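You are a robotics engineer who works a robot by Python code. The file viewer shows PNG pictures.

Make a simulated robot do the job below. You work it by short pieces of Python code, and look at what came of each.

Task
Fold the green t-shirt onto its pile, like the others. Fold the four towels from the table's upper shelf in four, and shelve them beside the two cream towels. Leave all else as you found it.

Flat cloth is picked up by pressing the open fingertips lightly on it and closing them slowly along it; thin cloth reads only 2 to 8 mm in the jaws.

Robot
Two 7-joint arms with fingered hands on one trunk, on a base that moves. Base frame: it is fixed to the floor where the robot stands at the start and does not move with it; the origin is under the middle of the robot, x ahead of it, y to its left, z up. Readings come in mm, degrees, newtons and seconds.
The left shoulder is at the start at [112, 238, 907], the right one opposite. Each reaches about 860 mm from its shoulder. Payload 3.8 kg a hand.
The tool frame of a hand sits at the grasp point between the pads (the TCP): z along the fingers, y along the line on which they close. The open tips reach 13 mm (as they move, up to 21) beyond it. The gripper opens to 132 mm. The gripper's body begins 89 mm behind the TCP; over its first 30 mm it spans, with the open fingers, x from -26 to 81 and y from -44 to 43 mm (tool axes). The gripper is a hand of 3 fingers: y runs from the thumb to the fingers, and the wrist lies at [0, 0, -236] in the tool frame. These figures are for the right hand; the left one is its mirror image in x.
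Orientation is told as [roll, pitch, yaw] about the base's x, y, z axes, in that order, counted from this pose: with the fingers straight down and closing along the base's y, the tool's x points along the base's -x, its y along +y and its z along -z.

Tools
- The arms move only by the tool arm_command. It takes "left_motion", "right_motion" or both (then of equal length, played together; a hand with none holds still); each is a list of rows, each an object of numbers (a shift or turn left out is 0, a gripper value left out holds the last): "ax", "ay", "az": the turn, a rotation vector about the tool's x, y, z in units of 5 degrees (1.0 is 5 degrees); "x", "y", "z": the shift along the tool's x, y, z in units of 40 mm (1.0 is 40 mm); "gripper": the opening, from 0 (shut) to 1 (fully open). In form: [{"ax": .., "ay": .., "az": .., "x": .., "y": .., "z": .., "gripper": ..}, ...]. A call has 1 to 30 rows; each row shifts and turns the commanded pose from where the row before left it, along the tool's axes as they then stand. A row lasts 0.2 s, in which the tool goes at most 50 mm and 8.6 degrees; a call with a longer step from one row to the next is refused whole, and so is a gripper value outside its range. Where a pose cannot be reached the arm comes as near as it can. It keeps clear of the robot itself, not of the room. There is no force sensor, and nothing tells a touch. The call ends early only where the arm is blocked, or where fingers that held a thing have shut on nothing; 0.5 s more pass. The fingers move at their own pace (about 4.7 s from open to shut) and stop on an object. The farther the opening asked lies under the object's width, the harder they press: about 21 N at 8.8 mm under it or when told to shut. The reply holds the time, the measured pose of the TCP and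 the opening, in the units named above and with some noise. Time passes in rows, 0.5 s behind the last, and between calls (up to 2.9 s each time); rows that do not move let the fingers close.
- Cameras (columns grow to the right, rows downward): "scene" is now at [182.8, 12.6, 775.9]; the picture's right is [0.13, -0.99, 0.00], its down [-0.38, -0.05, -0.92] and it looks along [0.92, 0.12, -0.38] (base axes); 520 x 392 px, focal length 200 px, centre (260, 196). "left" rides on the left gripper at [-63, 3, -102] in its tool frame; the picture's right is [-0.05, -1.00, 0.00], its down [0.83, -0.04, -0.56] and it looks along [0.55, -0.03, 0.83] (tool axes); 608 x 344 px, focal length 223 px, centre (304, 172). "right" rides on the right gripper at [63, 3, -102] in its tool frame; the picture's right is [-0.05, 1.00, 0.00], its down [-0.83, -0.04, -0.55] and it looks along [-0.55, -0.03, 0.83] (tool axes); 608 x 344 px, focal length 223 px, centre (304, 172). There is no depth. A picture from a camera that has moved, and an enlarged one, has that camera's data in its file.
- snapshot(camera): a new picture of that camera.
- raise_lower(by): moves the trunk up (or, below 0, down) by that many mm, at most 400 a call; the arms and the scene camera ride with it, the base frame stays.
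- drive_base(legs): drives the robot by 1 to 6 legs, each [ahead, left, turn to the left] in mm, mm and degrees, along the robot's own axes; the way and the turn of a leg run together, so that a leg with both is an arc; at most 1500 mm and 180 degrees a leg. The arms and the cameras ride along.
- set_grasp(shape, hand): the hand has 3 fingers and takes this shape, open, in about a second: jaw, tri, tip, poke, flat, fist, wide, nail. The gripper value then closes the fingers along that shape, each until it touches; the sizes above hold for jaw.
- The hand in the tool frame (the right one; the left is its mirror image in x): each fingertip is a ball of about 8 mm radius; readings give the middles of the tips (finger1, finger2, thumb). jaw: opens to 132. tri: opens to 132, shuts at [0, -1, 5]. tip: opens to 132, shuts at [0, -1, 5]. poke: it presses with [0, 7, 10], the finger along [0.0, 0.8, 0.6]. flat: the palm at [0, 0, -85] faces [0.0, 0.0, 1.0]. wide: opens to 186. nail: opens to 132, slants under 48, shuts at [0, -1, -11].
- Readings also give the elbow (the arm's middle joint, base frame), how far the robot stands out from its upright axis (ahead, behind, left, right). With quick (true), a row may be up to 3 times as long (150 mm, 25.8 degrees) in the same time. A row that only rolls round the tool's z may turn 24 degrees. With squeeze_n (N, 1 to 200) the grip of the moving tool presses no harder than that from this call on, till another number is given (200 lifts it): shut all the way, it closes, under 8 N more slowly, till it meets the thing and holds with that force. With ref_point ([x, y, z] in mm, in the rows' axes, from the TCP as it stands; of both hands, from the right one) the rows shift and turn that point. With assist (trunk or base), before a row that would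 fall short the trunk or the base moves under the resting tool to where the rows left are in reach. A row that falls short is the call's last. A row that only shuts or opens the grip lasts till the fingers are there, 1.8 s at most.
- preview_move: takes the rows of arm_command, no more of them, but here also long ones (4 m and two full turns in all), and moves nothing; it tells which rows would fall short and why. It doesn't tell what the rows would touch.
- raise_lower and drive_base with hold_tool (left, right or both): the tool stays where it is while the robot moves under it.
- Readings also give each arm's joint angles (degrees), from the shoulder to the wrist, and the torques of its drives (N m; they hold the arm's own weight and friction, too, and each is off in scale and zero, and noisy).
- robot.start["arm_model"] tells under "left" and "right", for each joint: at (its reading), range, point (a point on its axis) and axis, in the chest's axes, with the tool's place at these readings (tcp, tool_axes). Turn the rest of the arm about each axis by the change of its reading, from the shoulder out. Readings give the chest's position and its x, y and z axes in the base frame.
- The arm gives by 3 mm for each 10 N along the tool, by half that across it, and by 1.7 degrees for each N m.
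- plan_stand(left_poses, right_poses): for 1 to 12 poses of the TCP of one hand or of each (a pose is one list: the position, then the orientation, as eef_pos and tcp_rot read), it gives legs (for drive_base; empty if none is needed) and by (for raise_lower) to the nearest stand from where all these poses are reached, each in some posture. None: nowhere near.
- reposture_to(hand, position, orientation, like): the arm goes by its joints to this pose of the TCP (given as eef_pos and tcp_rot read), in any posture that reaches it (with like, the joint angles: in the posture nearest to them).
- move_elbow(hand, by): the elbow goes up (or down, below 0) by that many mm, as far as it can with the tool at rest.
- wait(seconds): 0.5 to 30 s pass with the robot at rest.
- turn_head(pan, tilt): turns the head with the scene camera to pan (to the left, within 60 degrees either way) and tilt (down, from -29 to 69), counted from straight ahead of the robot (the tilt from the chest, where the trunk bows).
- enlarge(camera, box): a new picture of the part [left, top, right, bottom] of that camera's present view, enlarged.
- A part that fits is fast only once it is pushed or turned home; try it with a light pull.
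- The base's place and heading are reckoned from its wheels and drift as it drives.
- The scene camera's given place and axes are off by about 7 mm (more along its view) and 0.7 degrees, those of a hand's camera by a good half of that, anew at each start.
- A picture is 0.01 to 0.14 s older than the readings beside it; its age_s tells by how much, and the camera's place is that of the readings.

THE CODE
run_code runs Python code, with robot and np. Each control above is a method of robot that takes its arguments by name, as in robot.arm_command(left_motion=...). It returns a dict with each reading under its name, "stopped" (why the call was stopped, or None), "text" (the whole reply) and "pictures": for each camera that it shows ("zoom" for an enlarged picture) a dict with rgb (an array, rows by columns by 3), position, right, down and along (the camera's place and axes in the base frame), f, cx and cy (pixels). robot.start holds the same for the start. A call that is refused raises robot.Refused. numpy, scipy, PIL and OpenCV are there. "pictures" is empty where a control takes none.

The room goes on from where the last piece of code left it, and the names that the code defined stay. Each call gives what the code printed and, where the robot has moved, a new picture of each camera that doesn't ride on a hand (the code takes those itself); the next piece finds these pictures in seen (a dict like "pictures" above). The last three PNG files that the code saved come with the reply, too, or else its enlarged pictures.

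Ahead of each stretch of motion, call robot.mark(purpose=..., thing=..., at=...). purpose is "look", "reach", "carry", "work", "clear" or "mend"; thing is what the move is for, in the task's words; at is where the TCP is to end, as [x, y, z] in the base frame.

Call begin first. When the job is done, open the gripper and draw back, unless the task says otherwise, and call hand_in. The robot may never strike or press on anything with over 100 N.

Request:
begin()

```text
The code runs in /workdir/runs/start0.
t: 0.0
left_eef_pos: [492.0, 288.9, 652.4]
left_tcp_rot: [-0.2, -0.2, -0.5]
left_grip_width: 131.9
left_shape: jaw
left_fingertips: [[-13.0, 74.6, 5.2], [11.8, 73.8, 5.1], [0.4, -75.1, 4.3]]
left_joint angles: [76.1, 78.5, -33.4, 115.1, 82.8, -96.8, 141.7]
left_joint torques: [10.48, 7.92, 5.59, 0.81, -0.01, 0.0, 0.02]
left_elbow: [287.1, 505.9, 856.1]
right_eef_pos: [525.3, -110.3, 698.4]
right_tcp_rot: [0.2, -0.2, 0.4]
right_grip_width: 131.9
right_shape: jaw
right_fingertips: [[12.2, 74.1, 5.2], [-12.0, 73.7, 5.2], [0.4, -75.2, 4.2]]
right_joint angles: [111.0, 57.4, -61.5, 105.1, 87.6, -97.3, -18.2]
right_joint torques: [14.96, 6.24, 9.84, 1.19, -0.01, 0.21, -0.03]
right_elbow: [406.1, -383.0, 897.2]
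trunk travel left (down, up): [-213.0, 269.0]
robot x, y, heading: [3.5, 3.6, -0.2]
stands out: [580.0, 300.0, 580.0, 450.0]
chest position: [71.8, -0.1, 919.4]
chest axes: [[0.7941, 0.0, -0.6078], [0.0, 1.0, 0.0], [0.6078, 0.0, 0.7941]]
head pan, tilt: [7.2, 22.4]
at 0 s; pictures: scene
```

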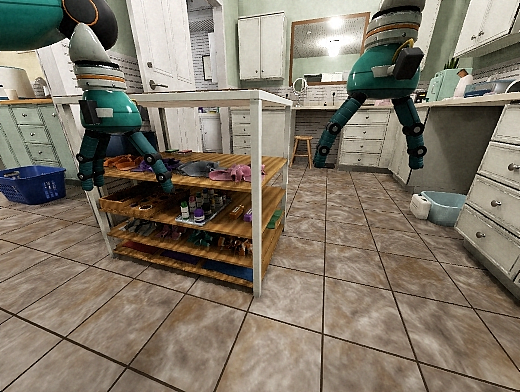

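```python
import json
print(robot.start.keys())
print(robot.start['arm_model'])
p=robot.start['pictures']['scene']
print({k:v for k,v in p.items() if k!='rgb'})
r=robot.enlarge(camera='scene',box=[40,70,320,300])
print(r['text'])
print([m for m in dir(robot) if not m.startswith('_')])
```

```text
dict_keys(['stopped', 'text', 't', 'left_eef_pos', 'left_tcp_rot', 'left_grip_width', 'left_shape', 'left_fingertips', 'left_joint angles', 'left_joint torques', 'left_elbow', 'right_eef_pos', 'right_tcp_rot', 'right_grip_width', 'right_shape', 'right_fingertips', 'right_joint angles', 'right_joint torques', 'right_elbow', 'trunk travel left (down, up)', 'robot x, y, heading', 'stands out', 'chest position', 'chest axes', 'head pan, tilt', 'pictures', 'arm_model'])
{'left': {'at': [76.12, 78.51, -33.36, 115.15, 82.83, -96.78, 141.75], 'range': [[-66.0, 170.0], [-23.0, 147.0], [-147.0, 147.0], [2.0, 144.0], [-164.0, 164.0], [-115.0, 115.0], [-172.0, 172.0]], 'point': [[20.0, 173.9, 0.0], [39.8, 238.3, 14.8], [84.9, 322.7, 29.3], [209.8, 506.0, 80.3], [269.5, 448.9, 136.1], [351.9, 290.0, 230.6], [385.5, 289.8, 187.1]], 'axis': [[0.0, -0.9553, -0.2955], [0.2399, -0.2869, 0.9274], [-0.4658, -0.8722, -0.1493], [0.5794, -0.1732, -0.7964], [-0.4074, 0.7848, -0.4671], [-0.6281, -0.6121, -0.4805], [-0.6102, 0.0043, 0.7922]], 'slides': [False, False, False, False, False, False, False], 'tcp': [496.1, 289.0, 43.4], 'tool_axes': [[-0.7922, 0.009, -0.6103], [0.0097, 1.0, 0.0021], [0.6102, -0.0043, -0.7922]]}, 'right': {'at': [111.03, 57.43, -61.49, 105.07, 87.56, -97.33, -18.24], 'range': [[-66.0, 170.0], [-23.0, 147.0], [-147.0, 147.0], [2.0, 144.0], [-164.0, 164.0], [-115.0, 115.0], [-172.0, 172.0]], 'point': [[20.0, -173.9, 0.0], [39.0, -234.7, 26.5], [107.9, -286.6, 70.3], [279.3, -383.0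, 184.9], [317.8, -302.1, 228.7], [350.3, -111.1, 287.4], [383.9, -110.9, 243.8]], 'axis': [[0.0, -0.9553, 0.2955], [0.3589, -0.2758, -0.8917], [0.7124, -0.5363, 0.4526], [-0.6032, -0.1385, 0.7855], [0.161, 0.9434, 0.2899], [0.7548, -0.3069, 0.5797], [0.6102, 0.0041, -0.7922]], 'slides': [False, False, False, False, False, False, False], 'tcp': [494.6, -110.2, 100.1], 'tool_axes': [[-0.7922, -0.0063, -0.6102], [-0.0075, 1.0, -0.0006], [0.6102, 0.0041, -0.7922]]}}
{'position': array([182.8,  12.6, 775.9]), 'right': array([ 0.1257, -0.9921,  0.    ]), 'down': array([-0.3785, -0.048 , -0.9243]), 'along': array([ 0.917 ,  0.1162, -0.3816]), 'f': 200.3, 'cx': 260.0, 'cy': 196.0, 'age_s': 0.031}
1.70 times; it has an f, cx and cy of its own
['Refused', 'start']
at 0 s; pictures: 002_zoom.png
```

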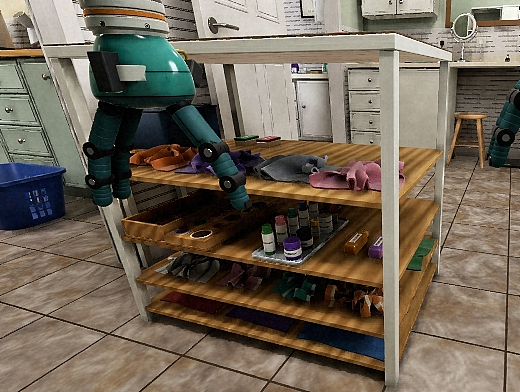

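```python
from PIL import Image
import cv2
def save(p,name,scale=1):
    im=Image.fromarray(np.asarray(p['rgb']).astype('uint8'))
    if scale!=1: im=im.resize((int(im.width*scale),int(im.height*scale)),Image.LANCZOS)
    im.save(name)
def zoom(cam,box,name,scale=1):
    r=robot.enlarge(camera=cam,box=box); p=r['pictures']['zoom']; save(p,name,scale); return p
def snap(cam,name=None,scale=1):
    r=robot.snapshot(camera=cam); p=r['pictures'][cam]
    if name: save(p,name,scale)
    return p
z1=zoom('scene',[90,130,190,205],'a.png',2)
z2=zoom('scene',[180,130,290,212],'b.png',2)
s=snap('scene','c.png',2)
```

```text
at 0 s; pictures: a.png, b.png, c.png
```

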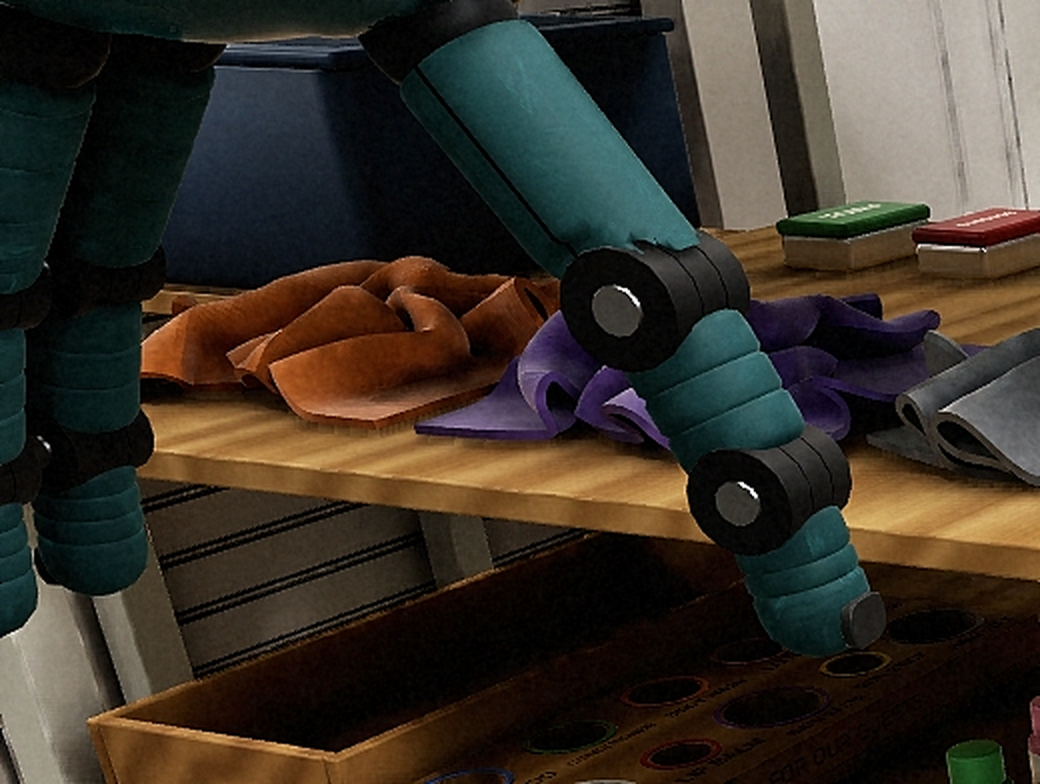

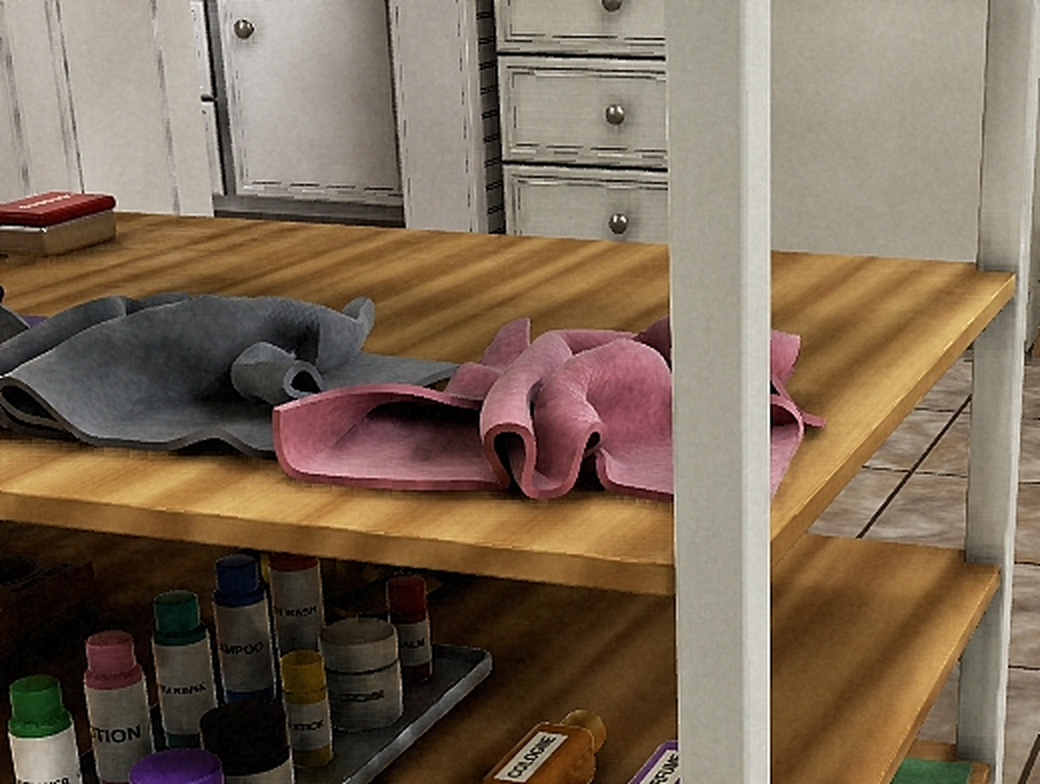

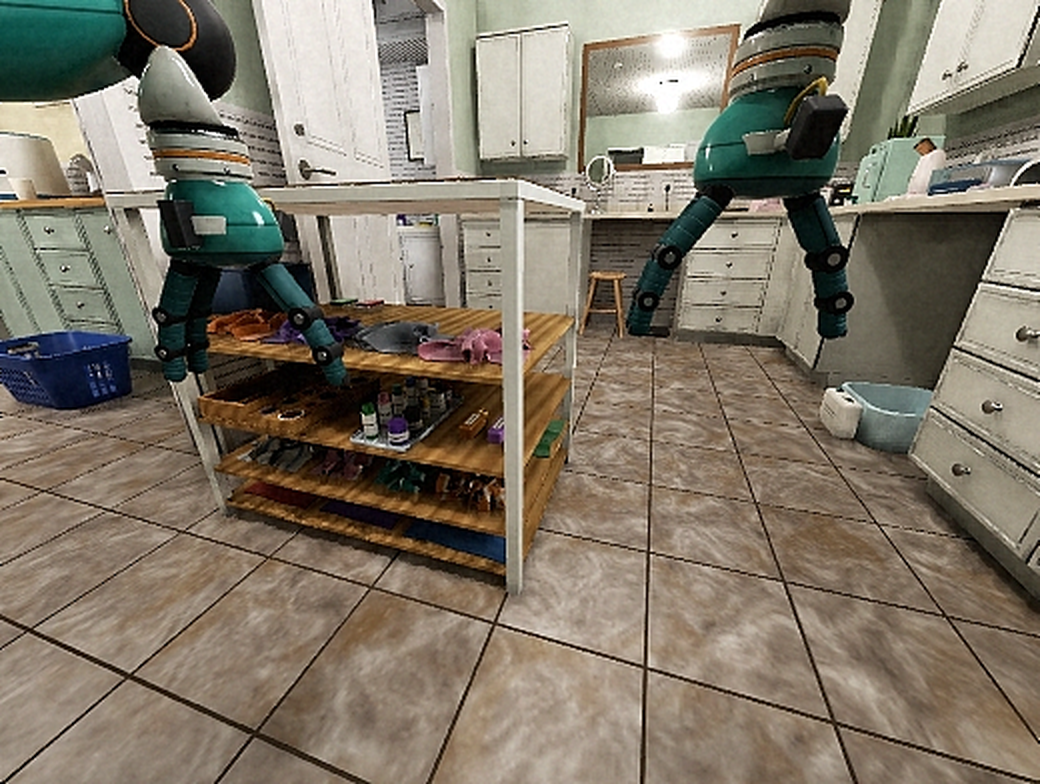

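```python
def ray(p,u,v):
    d=np.array(p['along'])+np.array(p['right'])*(u-p['cx'])/p['f']+np.array(p['down'])*(v-p['cy'])/p['f']
    return np.array(p['position'],float),d
def onz(p,u,v,z):
    o,d=ray(p,u,v); return o+d*(z-o[2])/d[2]
def proj(p,P):
    q=np.array(P,float)-p['position']
    w=q@p['along']
    return np.array([p['cx']+p['f']*(q@p['right'])/w,p['cy']+p['f']*(q@p['down'])/w])
np.set_printoptions(precision=1,suppress=True)
for nm,uv in dict(fr=(257.5,297),fl=(113,258),br=(284.5,232)).items():
    print(nm,onz(s,*uv,0))
def zat(p,u,v,xy):
    o,d=ray(p,u,v); t=np.linalg.norm(np.array(xy)-o[:2])/np.linalg.norm(d[:2]); return o+d*t
fr=onz(s,257.5,297,0)
for v in (90,98,185,230,262,287): print(v,zat(s,256,v,fr[:2]))
l=snap('left','a.png',1.5); r_=snap('right','b.png',1.5)
```

```text
fr [846.  108.1   0. ]
fl [1005.   976.4    0. ]
br [1407.2   -6.9    0. ]
90 [846.  108.6 839.9]
98 [845.9 108.8 818.5]
185 [845.6 110.9 541.4]
230 [845.4 112.2 356.2]
262 [845.2 113.4 200.4]
287 [845.1 114.5  61. ]
at 0 s; pictures: a.png, b.png
```

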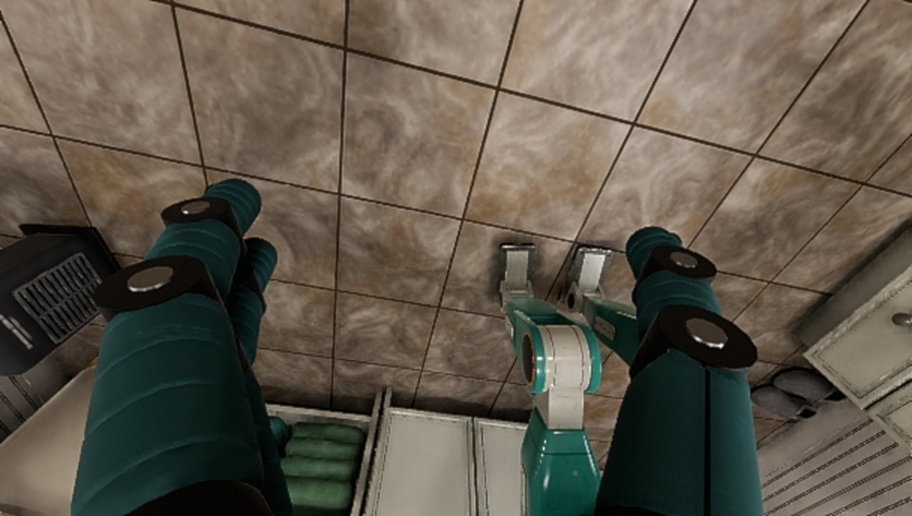

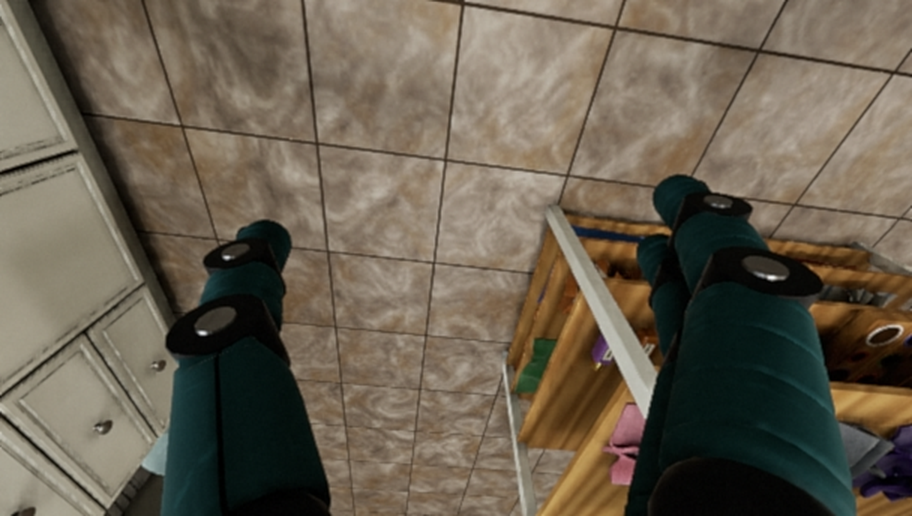

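```python
robot.mark(purpose='look',thing='table top, green t-shirt and cream towels',at=[525,-110,960])
r=robot.raise_lower(by=265)
print(r['text'])
```

```text
t: 3.8
left_eef_pos: [492.6, 289.1, 914.8]
left_tcp_rot: [-0.4, -0.1, -0.5]
left_grip_width: 131.9
left_shape: jaw
left_fingertips: [[-13.0, 74.6, 5.2], [11.8, 73.8, 5.1], [0.4, -75.1, 4.3]]
left_joint angles: [57.7, 55.6, -36.4, 92.5, 72.5, -103.0, 129.0]
left_joint torques: [14.96, 6.93, 5.75, 1.98, 0.09, -0.07, 0.07]
left_elbow: [248.9, 454.0, 1092.0]
right_eef_pos: [525.0, -110.1, 960.6]
right_tcp_rot: [0.1, 0.2, 0.4]
right_grip_width: 131.9
right_shape: jaw
right_fingertips: [[12.2, 74.1, 5.2], [-12.0, 73.7, 5.2], [0.4, -75.2, 4.2]]
right_joint angles: [81.2, 37.9, -54.5, 79.9, 78.6, -101.1, -35.4]
right_joint torques: [17.21, 7.54, 8.87, 2.69, -0.09, 0.01, 0.06]
right_elbow: [333.9, -334.0, 1146.1]
trunk travel left (down, up): [-478.0, 4.0]
robot x, y, heading: [3.6, 3.6, -0.2]
stands out: [580.0, 280.0, 530.0, 410.0]
chest position: [-13.6, -0.0, 1180.4]
chest axes: [[0.9899, 0.0, -0.1417], [0.0, 1.0, 0.0], [0.1417, 0.0, 0.9899]]
head pan, tilt: [7.2, 22.4]
at 4 s; pictures: scene
```

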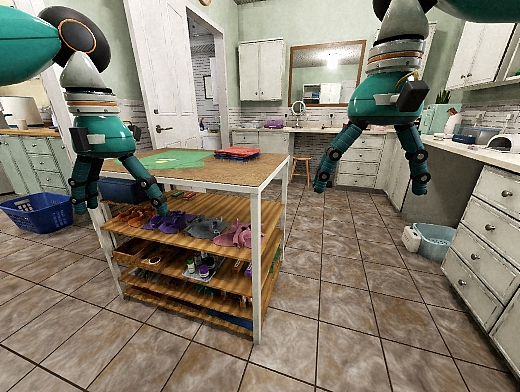

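```python
s1=seen['scene']; print({k:v for k,v in s1.items() if k!='rgb'})
z1=zoom('scene',[100,110,300,260],'a.png',2)
z2=zoom('scene',[200,130,280,190],'b.png',2)
z3=zoom('scene',[190,20,400,200],'c.png',2)
```

```text
{'position': array([ 208.1,   12.6, 1071.8]), 'right': array([ 0.1, -1. ,  0. ]), 'down': array([-0.4, -0. , -0.9]), 'along': array([ 0.9,  0.1, -0.4]), 'f': 200.3, 'cx': 260.0, 'cy': 196.0, 'age_s': 0.043}
at 4 s; pictures: a.png, b.png, c.png
```

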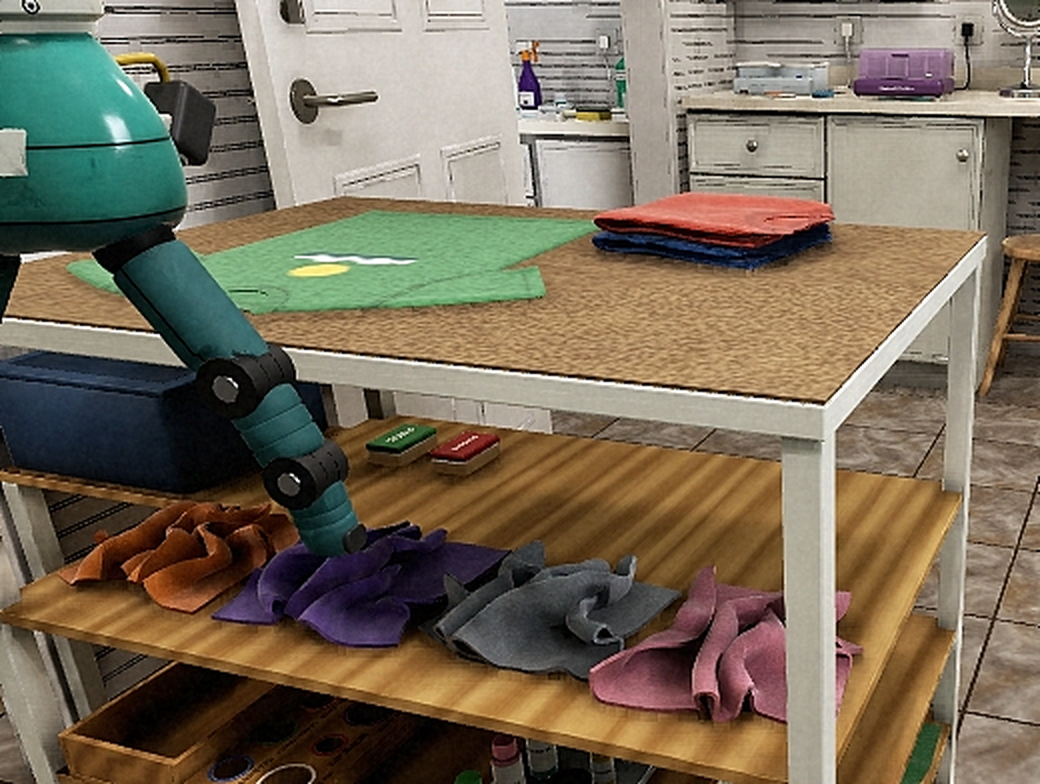

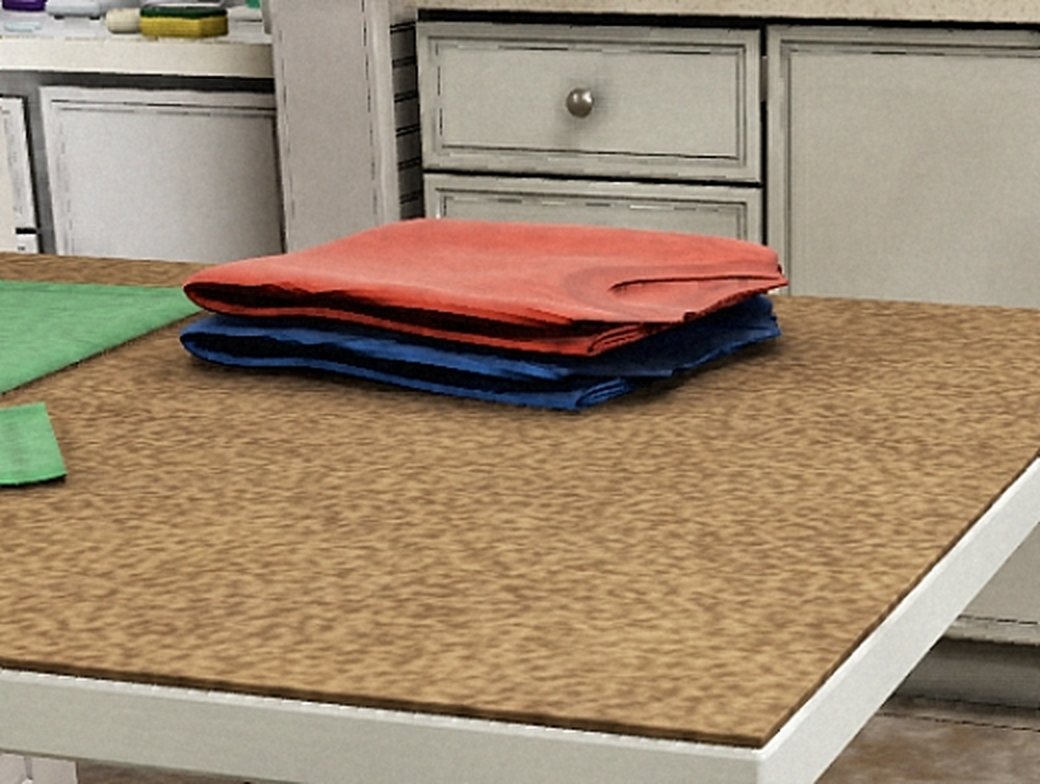

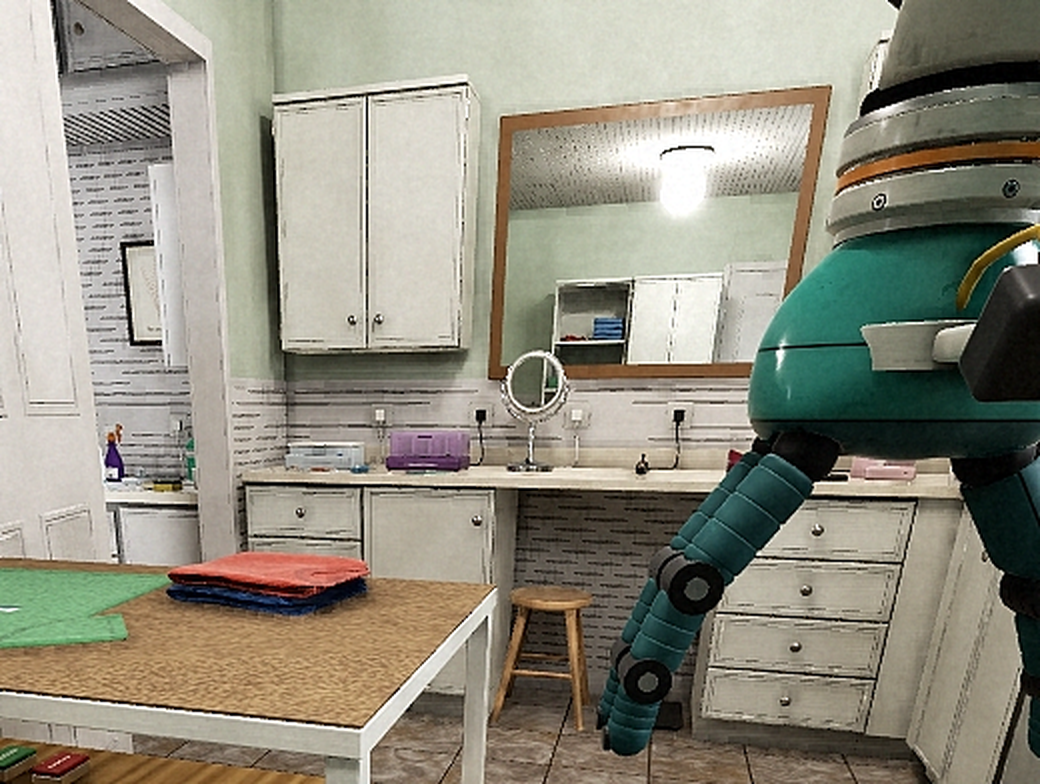

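```python
robot.mark(purpose='look',thing='the two cream towels',at=[525,-110,960])
l=snap('left','a.png',1.7)
r=robot.turn_head(pan=58,tilt=15)
sL=snap('scene','b.png',2)
```

```text
at 5 s; pictures: scene, a.png, b.png
```

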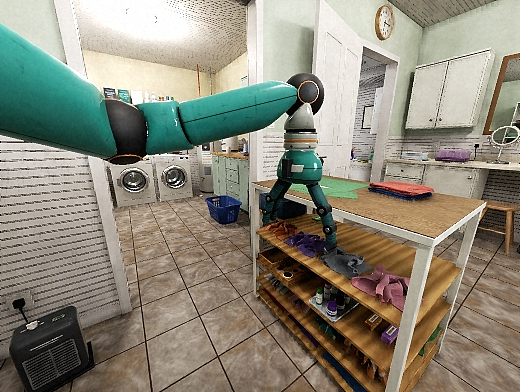

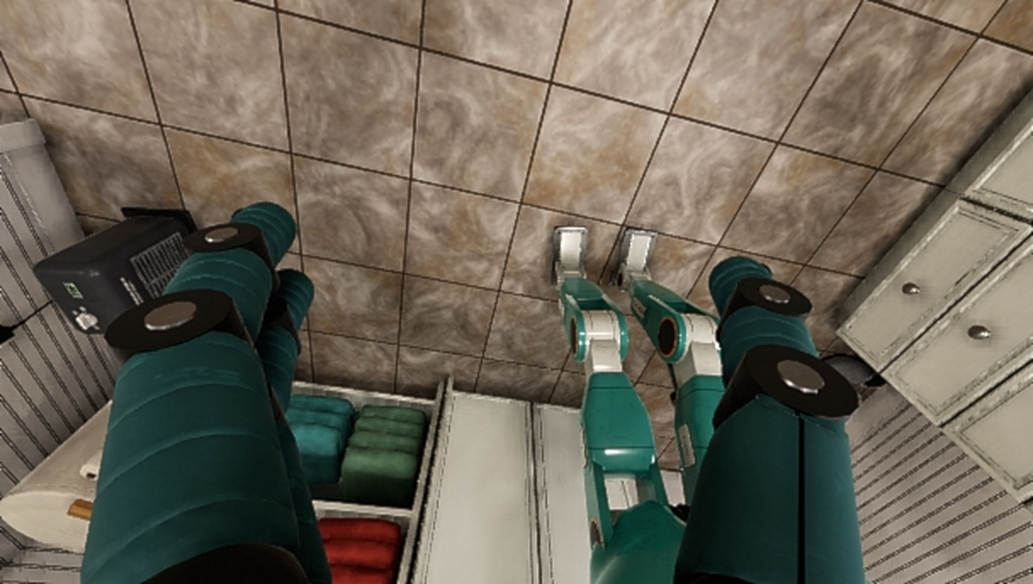

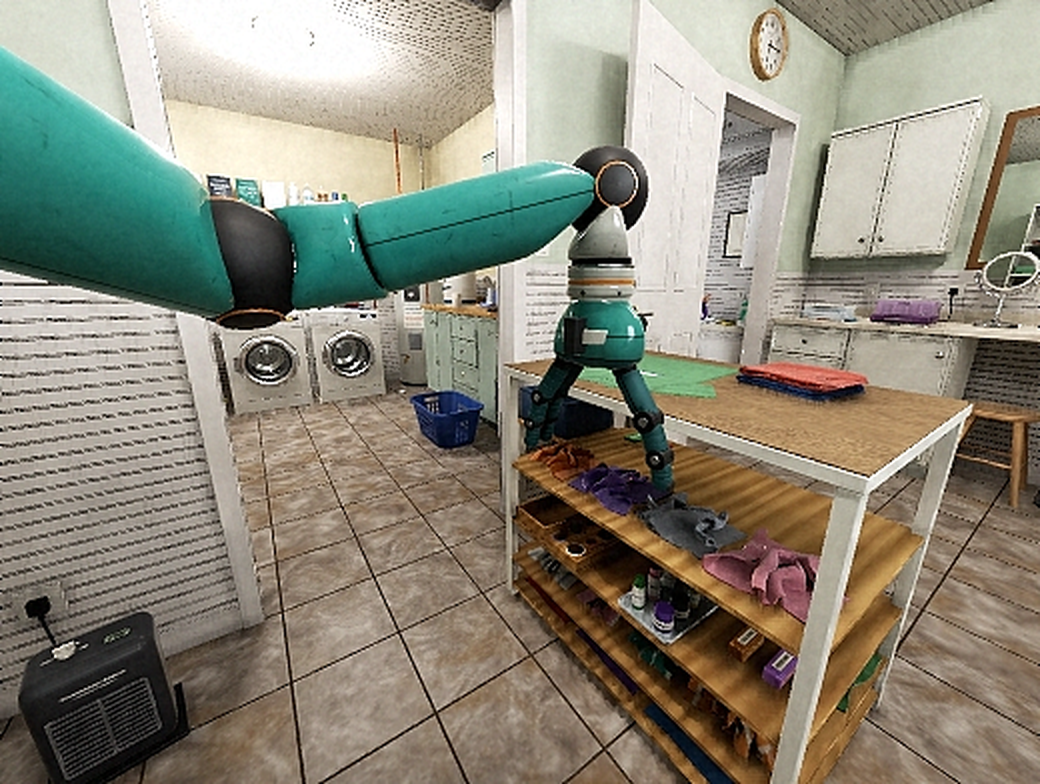

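```python
np.set_printoptions(precision=2,suppress=True)
def tri(obs):
    A=np.zeros((3,3));b=np.zeros(3)
    for p,u,v in obs:
        o,d=ray(p,u,v); d=d/np.linalg.norm(d); M=np.eye(3)-np.outer(d,d); A+=M;b+=M@o
    return np.linalg.solve(A,b)
# z1: zoom of table, shown 2x
for nm,uv in dict(fr=(826,404),br=(988,234),bl=(345,196),f2=(0,317),hemR=(596,222),hemL=(372,211),slR1=(540,267),slR2=(545,298),slL=(67,266),neck=(255,312)).items():
    print(nm,onz(z1,uv[0]/2,uv[1]/2,842))
for nm,uv in dict(fr=(868,480),br=(973,404),fl=(503,364),bl=(670,353)).items():
    print('sL',nm,onz(sL,uv[0]/2,uv[1]/2,842))
for nm,uv in dict(legfl=(513,595),heater=(190,735),door=(263,620),door2=(503,440)).items():
    print('sL',nm,onz(sL,uv[0]/2,uv[1]/2,0))
for nm,uv in dict(shelfR=(447,376),shelf2=(295,385),cab=(838,335),heater=(190,210)).items():
    print('l',nm,onz(l,uv[0]/1.7,uv[1]/1.7,0))
za=zoom('scene',[270,150,450,230],'a.png',2)
```

```text
fr [835.13  95.9  842.  ]
br [1428.38  -14.56  842.  ]
bl [1596.84  877.24  842.  ]
f2 [958.97 806.96 842.  ]
hemR [1445.71  460.4   842.  ]
hemL [1485.51  774.19  842.  ]
slR1 [1197.21  432.7   842.  ]
slR2 [1077.49  380.32  842.  ]
slL [1141.79  906.44  842.  ]
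neck [1000.57  606.17  842.  ]
sL fr [825.78  95.59 842.  ]
sL br [1423.21  -14.04  842.  ]
sL fl [1008.07 1000.51  842.  ]
sL bl [1585.67  730.04  842.  ]
sL legfl [1003.72  955.46    0.  ]
sL heater [ 107.61 1178.1     0.  ]
sL door [ 327.93 1457.89    0.  ]
sL door2 [1975.47 2092.33    0.  ]
l shelfR [-513.1   504.99    0.  ]
l shelf2 [-583.23 1090.32    0.  ]
l cab [-259.09 -879.11    0.  ]
l heater [ 119.16 1185.15    0.  ]
at 5 s; pictures: a.png
```

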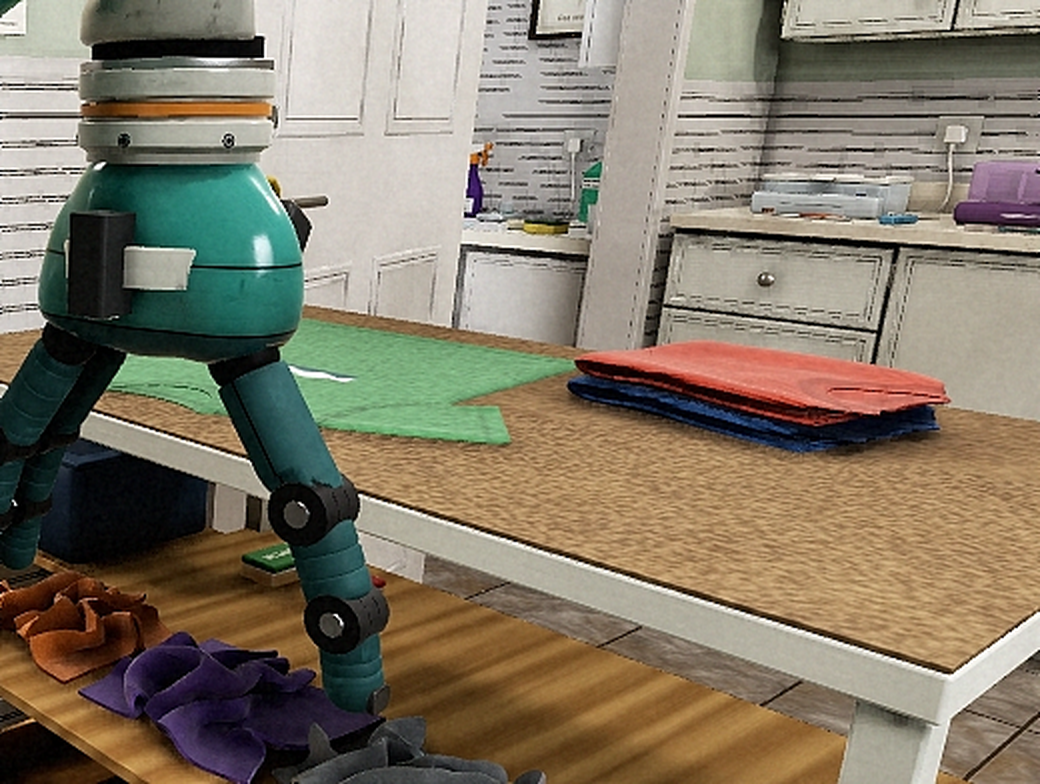

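```python
from scipy.spatial.transform import Rotation as Rot
from scipy.optimize import least_squares
print('toe',onz(l,572/1.7,228/1.7,30),onz(l,640/1.7,231/1.7,30))
print({k:v for k,v in l.items() if k!='rgb'})
AM=robot.start['arm_model']
R0=np.diag([-1.,1,-1])
def rpy2R(rpy): return Rot.from_euler('xyz',rpy,degrees=True).as_matrix()@R0
def R2rpy(R): return Rot.from_matrix(R@R0.T).as_euler('xyz',degrees=True)
def fk_chest(h,q,allp=False):
    m=AM[h]; R=np.eye(3); t=np.zeros(3); pts=[]
    for i in range(7):
        a=np.array(m['axis'][i]); a=a/np.linalg.norm(a); p=np.array(m['point'][i])
        pts.append(R@p+t)
        Ri=Rot.from_rotvec(a*np.radians(q[i]-m['at'][i])).as_matrix()
        t=t+R@(p-Ri@p); R=R@Ri
    P=R@np.array(m['tcp'])+t; A=R@np.array(m['tool_axes']).T
    return (P,A,pts) if allp else (P,A)
def fk(h,q,st):
    C=np.array(st['chest axes']).T; c=np.array(st['chest position'])
    P,A,pts=fk_chest(h,q,True); return C@P+c,C@A,[C@p+c for p in pts]
st=r
for h in ('left','right'):
    P,A,pts=fk(h,st[h+'_joint angles'],st); print(P,st[h+'_eef_pos'],R2rpy(A),st[h+'_tcp_rot']); print(np.array(pts))
zl=zoom('left',[300,110,460,344],'a.png',2)
print(r['text'])
```

```text
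toe [121.17 112.5   30.  ] [119.78 -81.43  30.  ]
{'position': array([ 555.4,  293.2, 1016.9]), 'right': array([ 0.04, -1.  ,  0.01]), 'down': array([-0.83, -0.03,  0.56]), 'along': array([-0.55, -0.03, -0.83]), 'f': 222.7, 'cx': 304.0, 'cy': 172.0, 'age_s': 0.039}
[492.16 289.36 916.9 ] [491.7, 289.0, 916.8] [-0.3  -0.27 -0.51] [-0.4, -0.2, -0.5]
[[   5.7   173.9  1177.58]
 [  24.07  240.07 1184.15]
 [  84.54  309.67 1154.72]
 [ 248.55  454.67 1092.46]
 [ 339.47  416.08 1105.95]
 [ 491.08  290.58 1153.2 ]
 [ 491.4   290.34 1098.23]]
[ 525.33 -110.18  962.48] [525.2, -110.0, 962.3] [ 0.23 -0.16  0.38] [0.2, -0.1, 0.4]
[[   5.7  -173.9  1177.58]
 [  27.98 -237.77 1191.15]
 [ 116.01 -274.83 1175.76]
 [ 333.52 -335.09 1146.45]
 [ 411.35 -274.07 1159.26]
 [ 524.64 -111.05 1198.91]
 [ 524.8  -110.86 1143.87]]
t: 5.3
left_eef_pos: [491.7, 289.0, 916.8]
left_tcp_rot: [-0.4, -0.2, -0.5]
left_grip_width: 131.9
left_shape: jaw
left_fingertips: [[-13.0, 74.6, 5.2], [11.8, 73.8, 5.1], [0.4, -75.1, 4.3]]
left_joint angles: [57.8, 55.8, -36.3, 92.8, 72.5, -103.1, 129.1]
left_joint torques: [15.13, 7.15, 5.57, 1.86, 0.03, 0.01, 0.01]
left_elbow: [248.0, 455.1, 1091.9]
right_eef_pos: [525.2, -110.0, 962.3]
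right_tcp_rot: [0.2, -0.1, 0.4]
right_grip_width: 131.9
right_shape: jaw
right_fingertips: [[12.2, 74.1, 5.2], [-12.0, 73.7, 5.2], [0.4, -75.2, 4.2]]
right_joint angles: [81.3, 38.1, -54.5, 80.2, 78.5, -101.0, -35.2]
right_joint torques: [17.6, 7.71, 9.17, 2.98, -0.13, 0.17, -0.03]
right_elbow: [334.0, -334.9, 1145.9]
trunk travel left (down, up): [-478.0, 4.0]
robot x, y, heading: [3.5, 3.6, -0.2]
stands out: [580.0, 280.0, 530.0, 410.0]
chest position: [-14.1, -0.0, 1180.4]
chest axes: [[0.99, 0.0, -0.141], [0.0, 1.0, 0.0], [0.141, 0.0, 0.99]]
head pan, tilt: [45.7, 15.1]
cut short: leg 1
at 5 s; pictures: a.png
```

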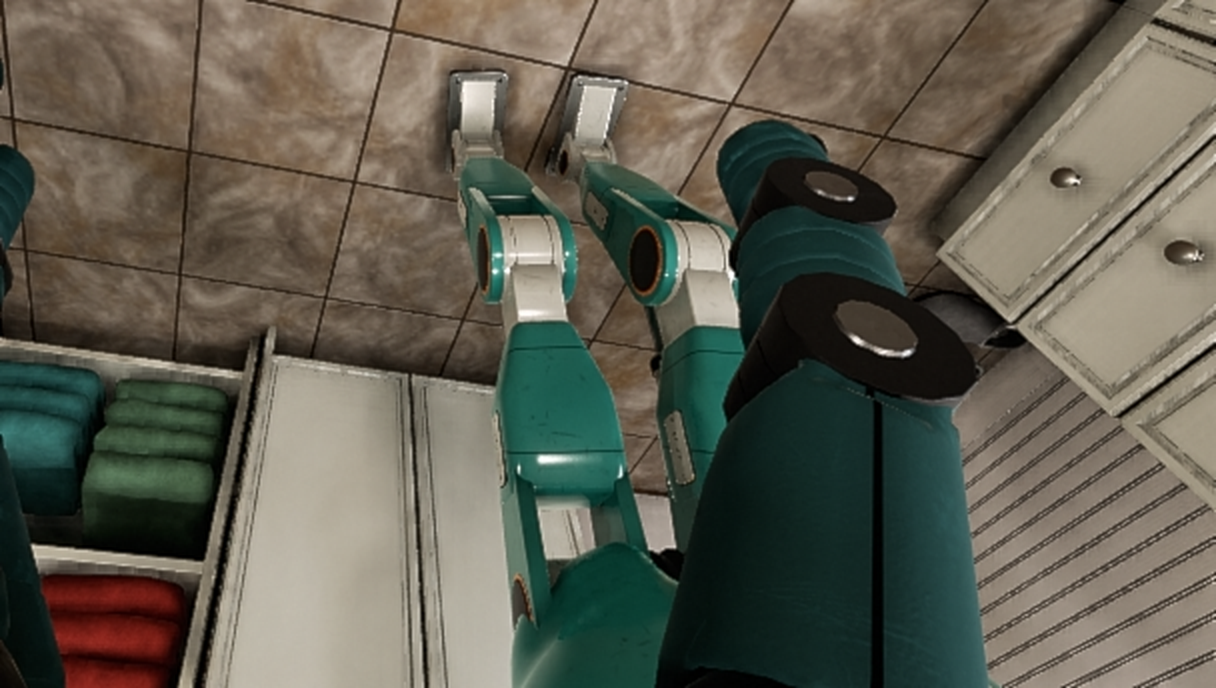

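```python
TO=np.array([832.,96.]); TH=-10.7
def Rz(deg): 
    c,s_=np.cos(np.radians(deg)),np.sin(np.radians(deg)); return np.array([[c,-s_,0],[s_,c,0],[0,0,1.]])
def T2B(P):
    P=np.array(P,float); 
    if len(P)==2: return (Rz(TH)[:2,:2]@P)+TO
    return Rz(TH)@P+np.array([*TO,0])
def B2T(P):
    P=np.array(P,float)
    if len(P)==2: return Rz(-TH)[:2,:2]@(P-TO)
    return Rz(-TH)@(P-np.array([*TO,0]))
def leg_to(cur,xy,hd):
    dth=(hd-cur[2]+180)%360-180
    d=Rz(-cur[2])[:2,:2]@(np.array(xy)-np.array(cur[:2]))
    a=np.radians(dth)
    if abs(a)<1e-6: return [float(d[0]),float(d[1]),0.]
    V=np.array([[np.sin(a),-(1-np.cos(a))],[1-np.cos(a),np.sin(a)]])/a
    v=np.linalg.solve(V,d); return [float(v[0]),float(v[1]),float(dth)]
S={}
def upd(r):
    for k,v in r.items():
        if k not in('text','pictures'): S[k]=v
    return r
upd(r)
def brief():
    print('t',S['t'],'stopped',S.get('stopped'),'base',S['robot x, y, heading'],'T',B2T(S['robot x, y, heading'][:2]),'trunk',S['trunk travel left (down, up)'])
    for h in('left','right'):
        print(h,'T',B2T(S[h+'_eef_pos']),'rot',S[h+'_tcp_rot'],'w',S[h+'_grip_width'],'q',S[h+'_joint angles'])
robot.mark(purpose='reach',thing='green t-shirt',at=[float(x) for x in T2B([225,430,960])])
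r=upd(robot.turn_head(pan=0,tilt=35))
tgt=T2B([-300,540]); lg=leg_to(S['robot x, y, heading'],tgt,TH); print(tgt,lg)
r=upd(robot.drive_base(legs=[lg])); brief(); print(r['text'][-300:])
s2=snap('scene','a.png',2)
hr=snap('right','b.png',1.7); hl=snap('left','c.png',1.7)
```

```text
[637.48 682.31] [567.4419565153535, 736.8866698323415, -10.5]
t 13.7 stopped None base [624.4, 678.5, -9.8] T [-312.14  533.83] trunk [-478.0, 4.0]
left T [174.55 832.07 917.9 ] rot [-0.3, -0.3, -10.3] w 131.9 q [57.8, 55.8, -36.3, 92.9, 72.6, -103.1, 129.2]
right T [213.96 433.36 963.3 ] rot [0.2, -0.2, -9.3] w 131.9 q [81.3, 38.1, -54.5, 80.3, 78.5, -101.1, -35.2]
.9, 1147.0]
trunk travel left (down, up): [-478.0, 4.0]
robot x, y, heading: [624.4, 678.5, -9.8]
stands out: [580.0, 280.0, 530.0, 410.0]
chest position: [609.8, 681.9, 1180.4]
chest axes: [[0.9758, -0.1676, -0.1407], [0.1694, 0.9856, 0.0003], [0.1386, -0.0241, 0.9901]]
head pan, tilt: [-0.1, 35.0]
at 14 s; pictures: scene, a.png, b.png, c.png
```

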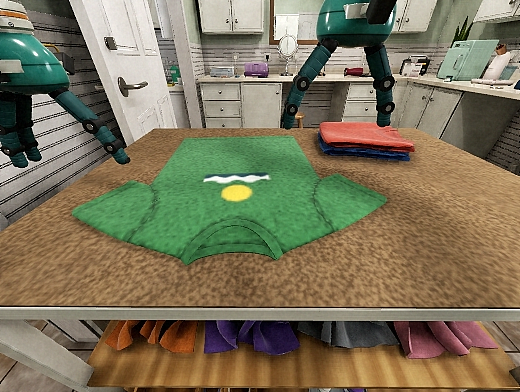

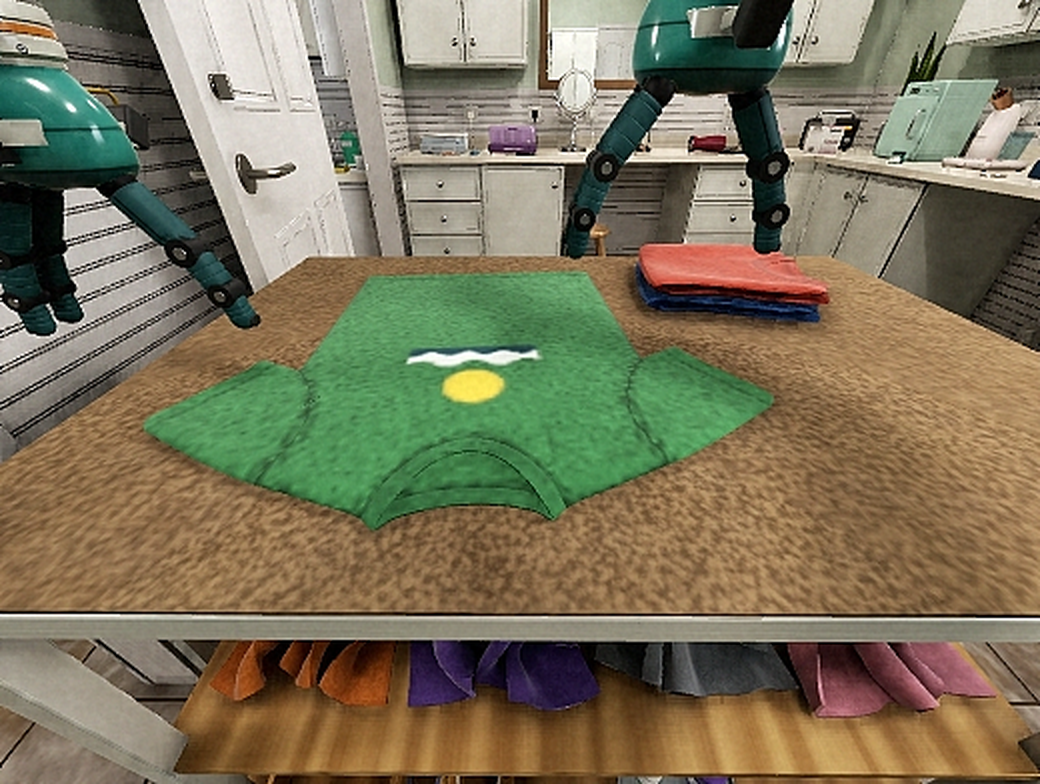

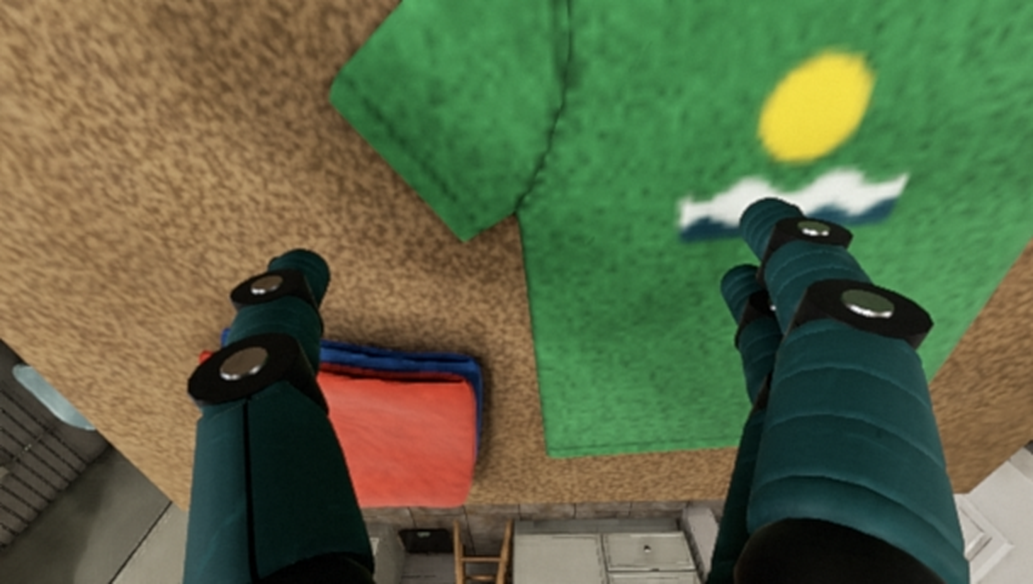

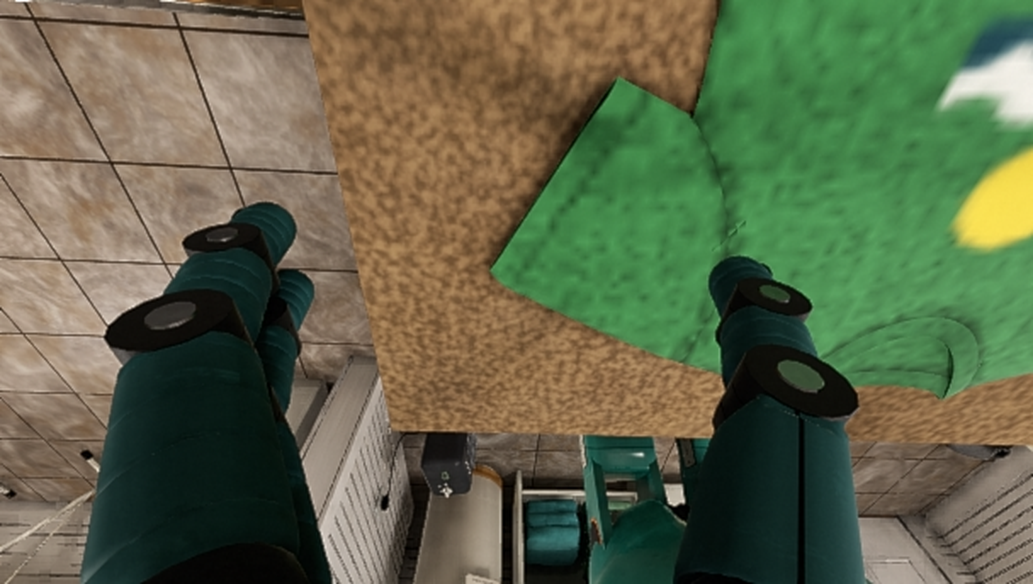

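```python
def tri2(obs):
    P=tri(obs); return B2T(P),[np.round(proj(p,P)-np.array([u,v]),1) for p,u,v in obs]
k=1.7
print('sun',tri2([(s2,473/2,385/2),(hr,816/k,106/k)]))
print('R sleeve tip',tri2([(s2,774/2,400/2),(hr,331/k,93/k)]))
print('R sleeve low',tri2([(s2,677/2,348/2),(hr,464/k,240/k)]))
print('R hem',tri2([(s2,586/2,273/2),(hr,549/k,457/k)]))
print('L sleeve tip',tri2([(s2,144/2,427/2),(hl,491/k,272/k)]))
print('L sleeve low',tri2([(s2,266/2,361/2),(hl,619/k,78/k)]))
print('R neck',tri2([(s2,556/2,519/2),(hl,945/k,398/k)]))
def ortho(p,z,X0=-50,X1=650,Y0=-50,Y1=960,sc=1.0,grid=True,frame=None):
    # picture: up = +X (table depth), left = +Y
    f2b=frame or (lambda G:(G@Rz(TH).T)+np.array([*TO,0]))
    Xs=X1-np.arange(int((X1-X0)*sc))/sc; Ys=Y1-np.arange(int((Y1-Y0)*sc))/sc
    G=np.stack([*np.meshgrid(Xs,Ys,indexing='ij'),np.full((len(Xs),len(Ys)),z)],-1)
    Q=f2b(G)-p['position']; w=Q@p['along']; w=np.where(w>1,w,np.nan)
    u=p['cx']+p['f']*(Q@p['right'])/w; v=p['cy']+p['f']*(Q@p['down'])/w
    im=cv2.remap(np.asarray(p['rgb']).astype('uint8'),np.nan_to_num(u-0.5,nan=-9).astype('float32'),np.nan_to_num(v-0.5,nan=-9).astype('float32'),cv2.INTER_CUBIC)
    im=np.ascontiguousarray(im)
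    if grid:
        st_=50 if sc<2.6 else 20
        ov=im.copy()
        for X in range(int(np.ceil(X0/st_))*st_,int(X1)+1,st_):
            y=int(round((X1-X)*sc)); cv2.line(ov,(0,y),(im.shape[1],y),(255,255,255),1)
        for Y in range(int(np.ceil(Y0/st_))*st_,int(Y1)+1,st_):
            x=int(round((Y1-Y)*sc)); cv2.line(ov,(x,0),(x,im.shape[0]),(255,255,255),1)
        im=cv2.addWeighted(im,0.75,ov,0.25,0)
        for X in range(int(np.ceil(X0/st_))*st_,int(X1)+1,st_):
            cv2.putText(im,str(X),(2,int((X1-X)*sc)-2),0,0.4,(255,255,0),1)
        for Y in range(int(np.ceil(Y0/st_))*st_,int(Y1)+1,st_):
            cv2.putText(im,str(Y),(int((Y1-Y)*sc)+2,12),0,0.4,(255,255,0),1)
    return im
def sv(im,name): Image.fromarray(im).save(name)
zs=zoom('scene',[60,100,420,330],'z.png')
sv(ortho(s2,843),'a.png'); sv(ortho(hr,843),'b.png')
zp=zoom('scene',[310,110,425,170],'c.png',2)
```

```text
sun (array([182.67, 584.96, 854.21]), [array([-0.6, -0.5]), array([-1.6, -0.6])])
R sleeve tip (array([168.09, 334.76, 849.99]), [array([-4.8,  0.1]), array([-8.9, -3.2])])
R sleeve low (array([246.55, 394.6 , 859.  ]), [array([-4., -1.]), array([-7.2, -2.9])])
R hem (array([465.38, 453.86, 861.67]), [array([-0.8, -0.7]), array([-1.6, -1.3])])
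L sleeve tip (array([132.46, 843.56, 843.81]), [array([-0.2,  0. ]), array([ 0.2, -0.2])])
L sleeve low (array([227.36, 794.54, 849.18]), [array([-0.4,  0.2]), array([ 0.9, -0.7])])
R neck (array([ 47.04, 520.18, 842.25]), [array([-1.6,  2. ]), array([3.9, 0.1])])
at 14 s; pictures: a.png, b.png, c.png
```

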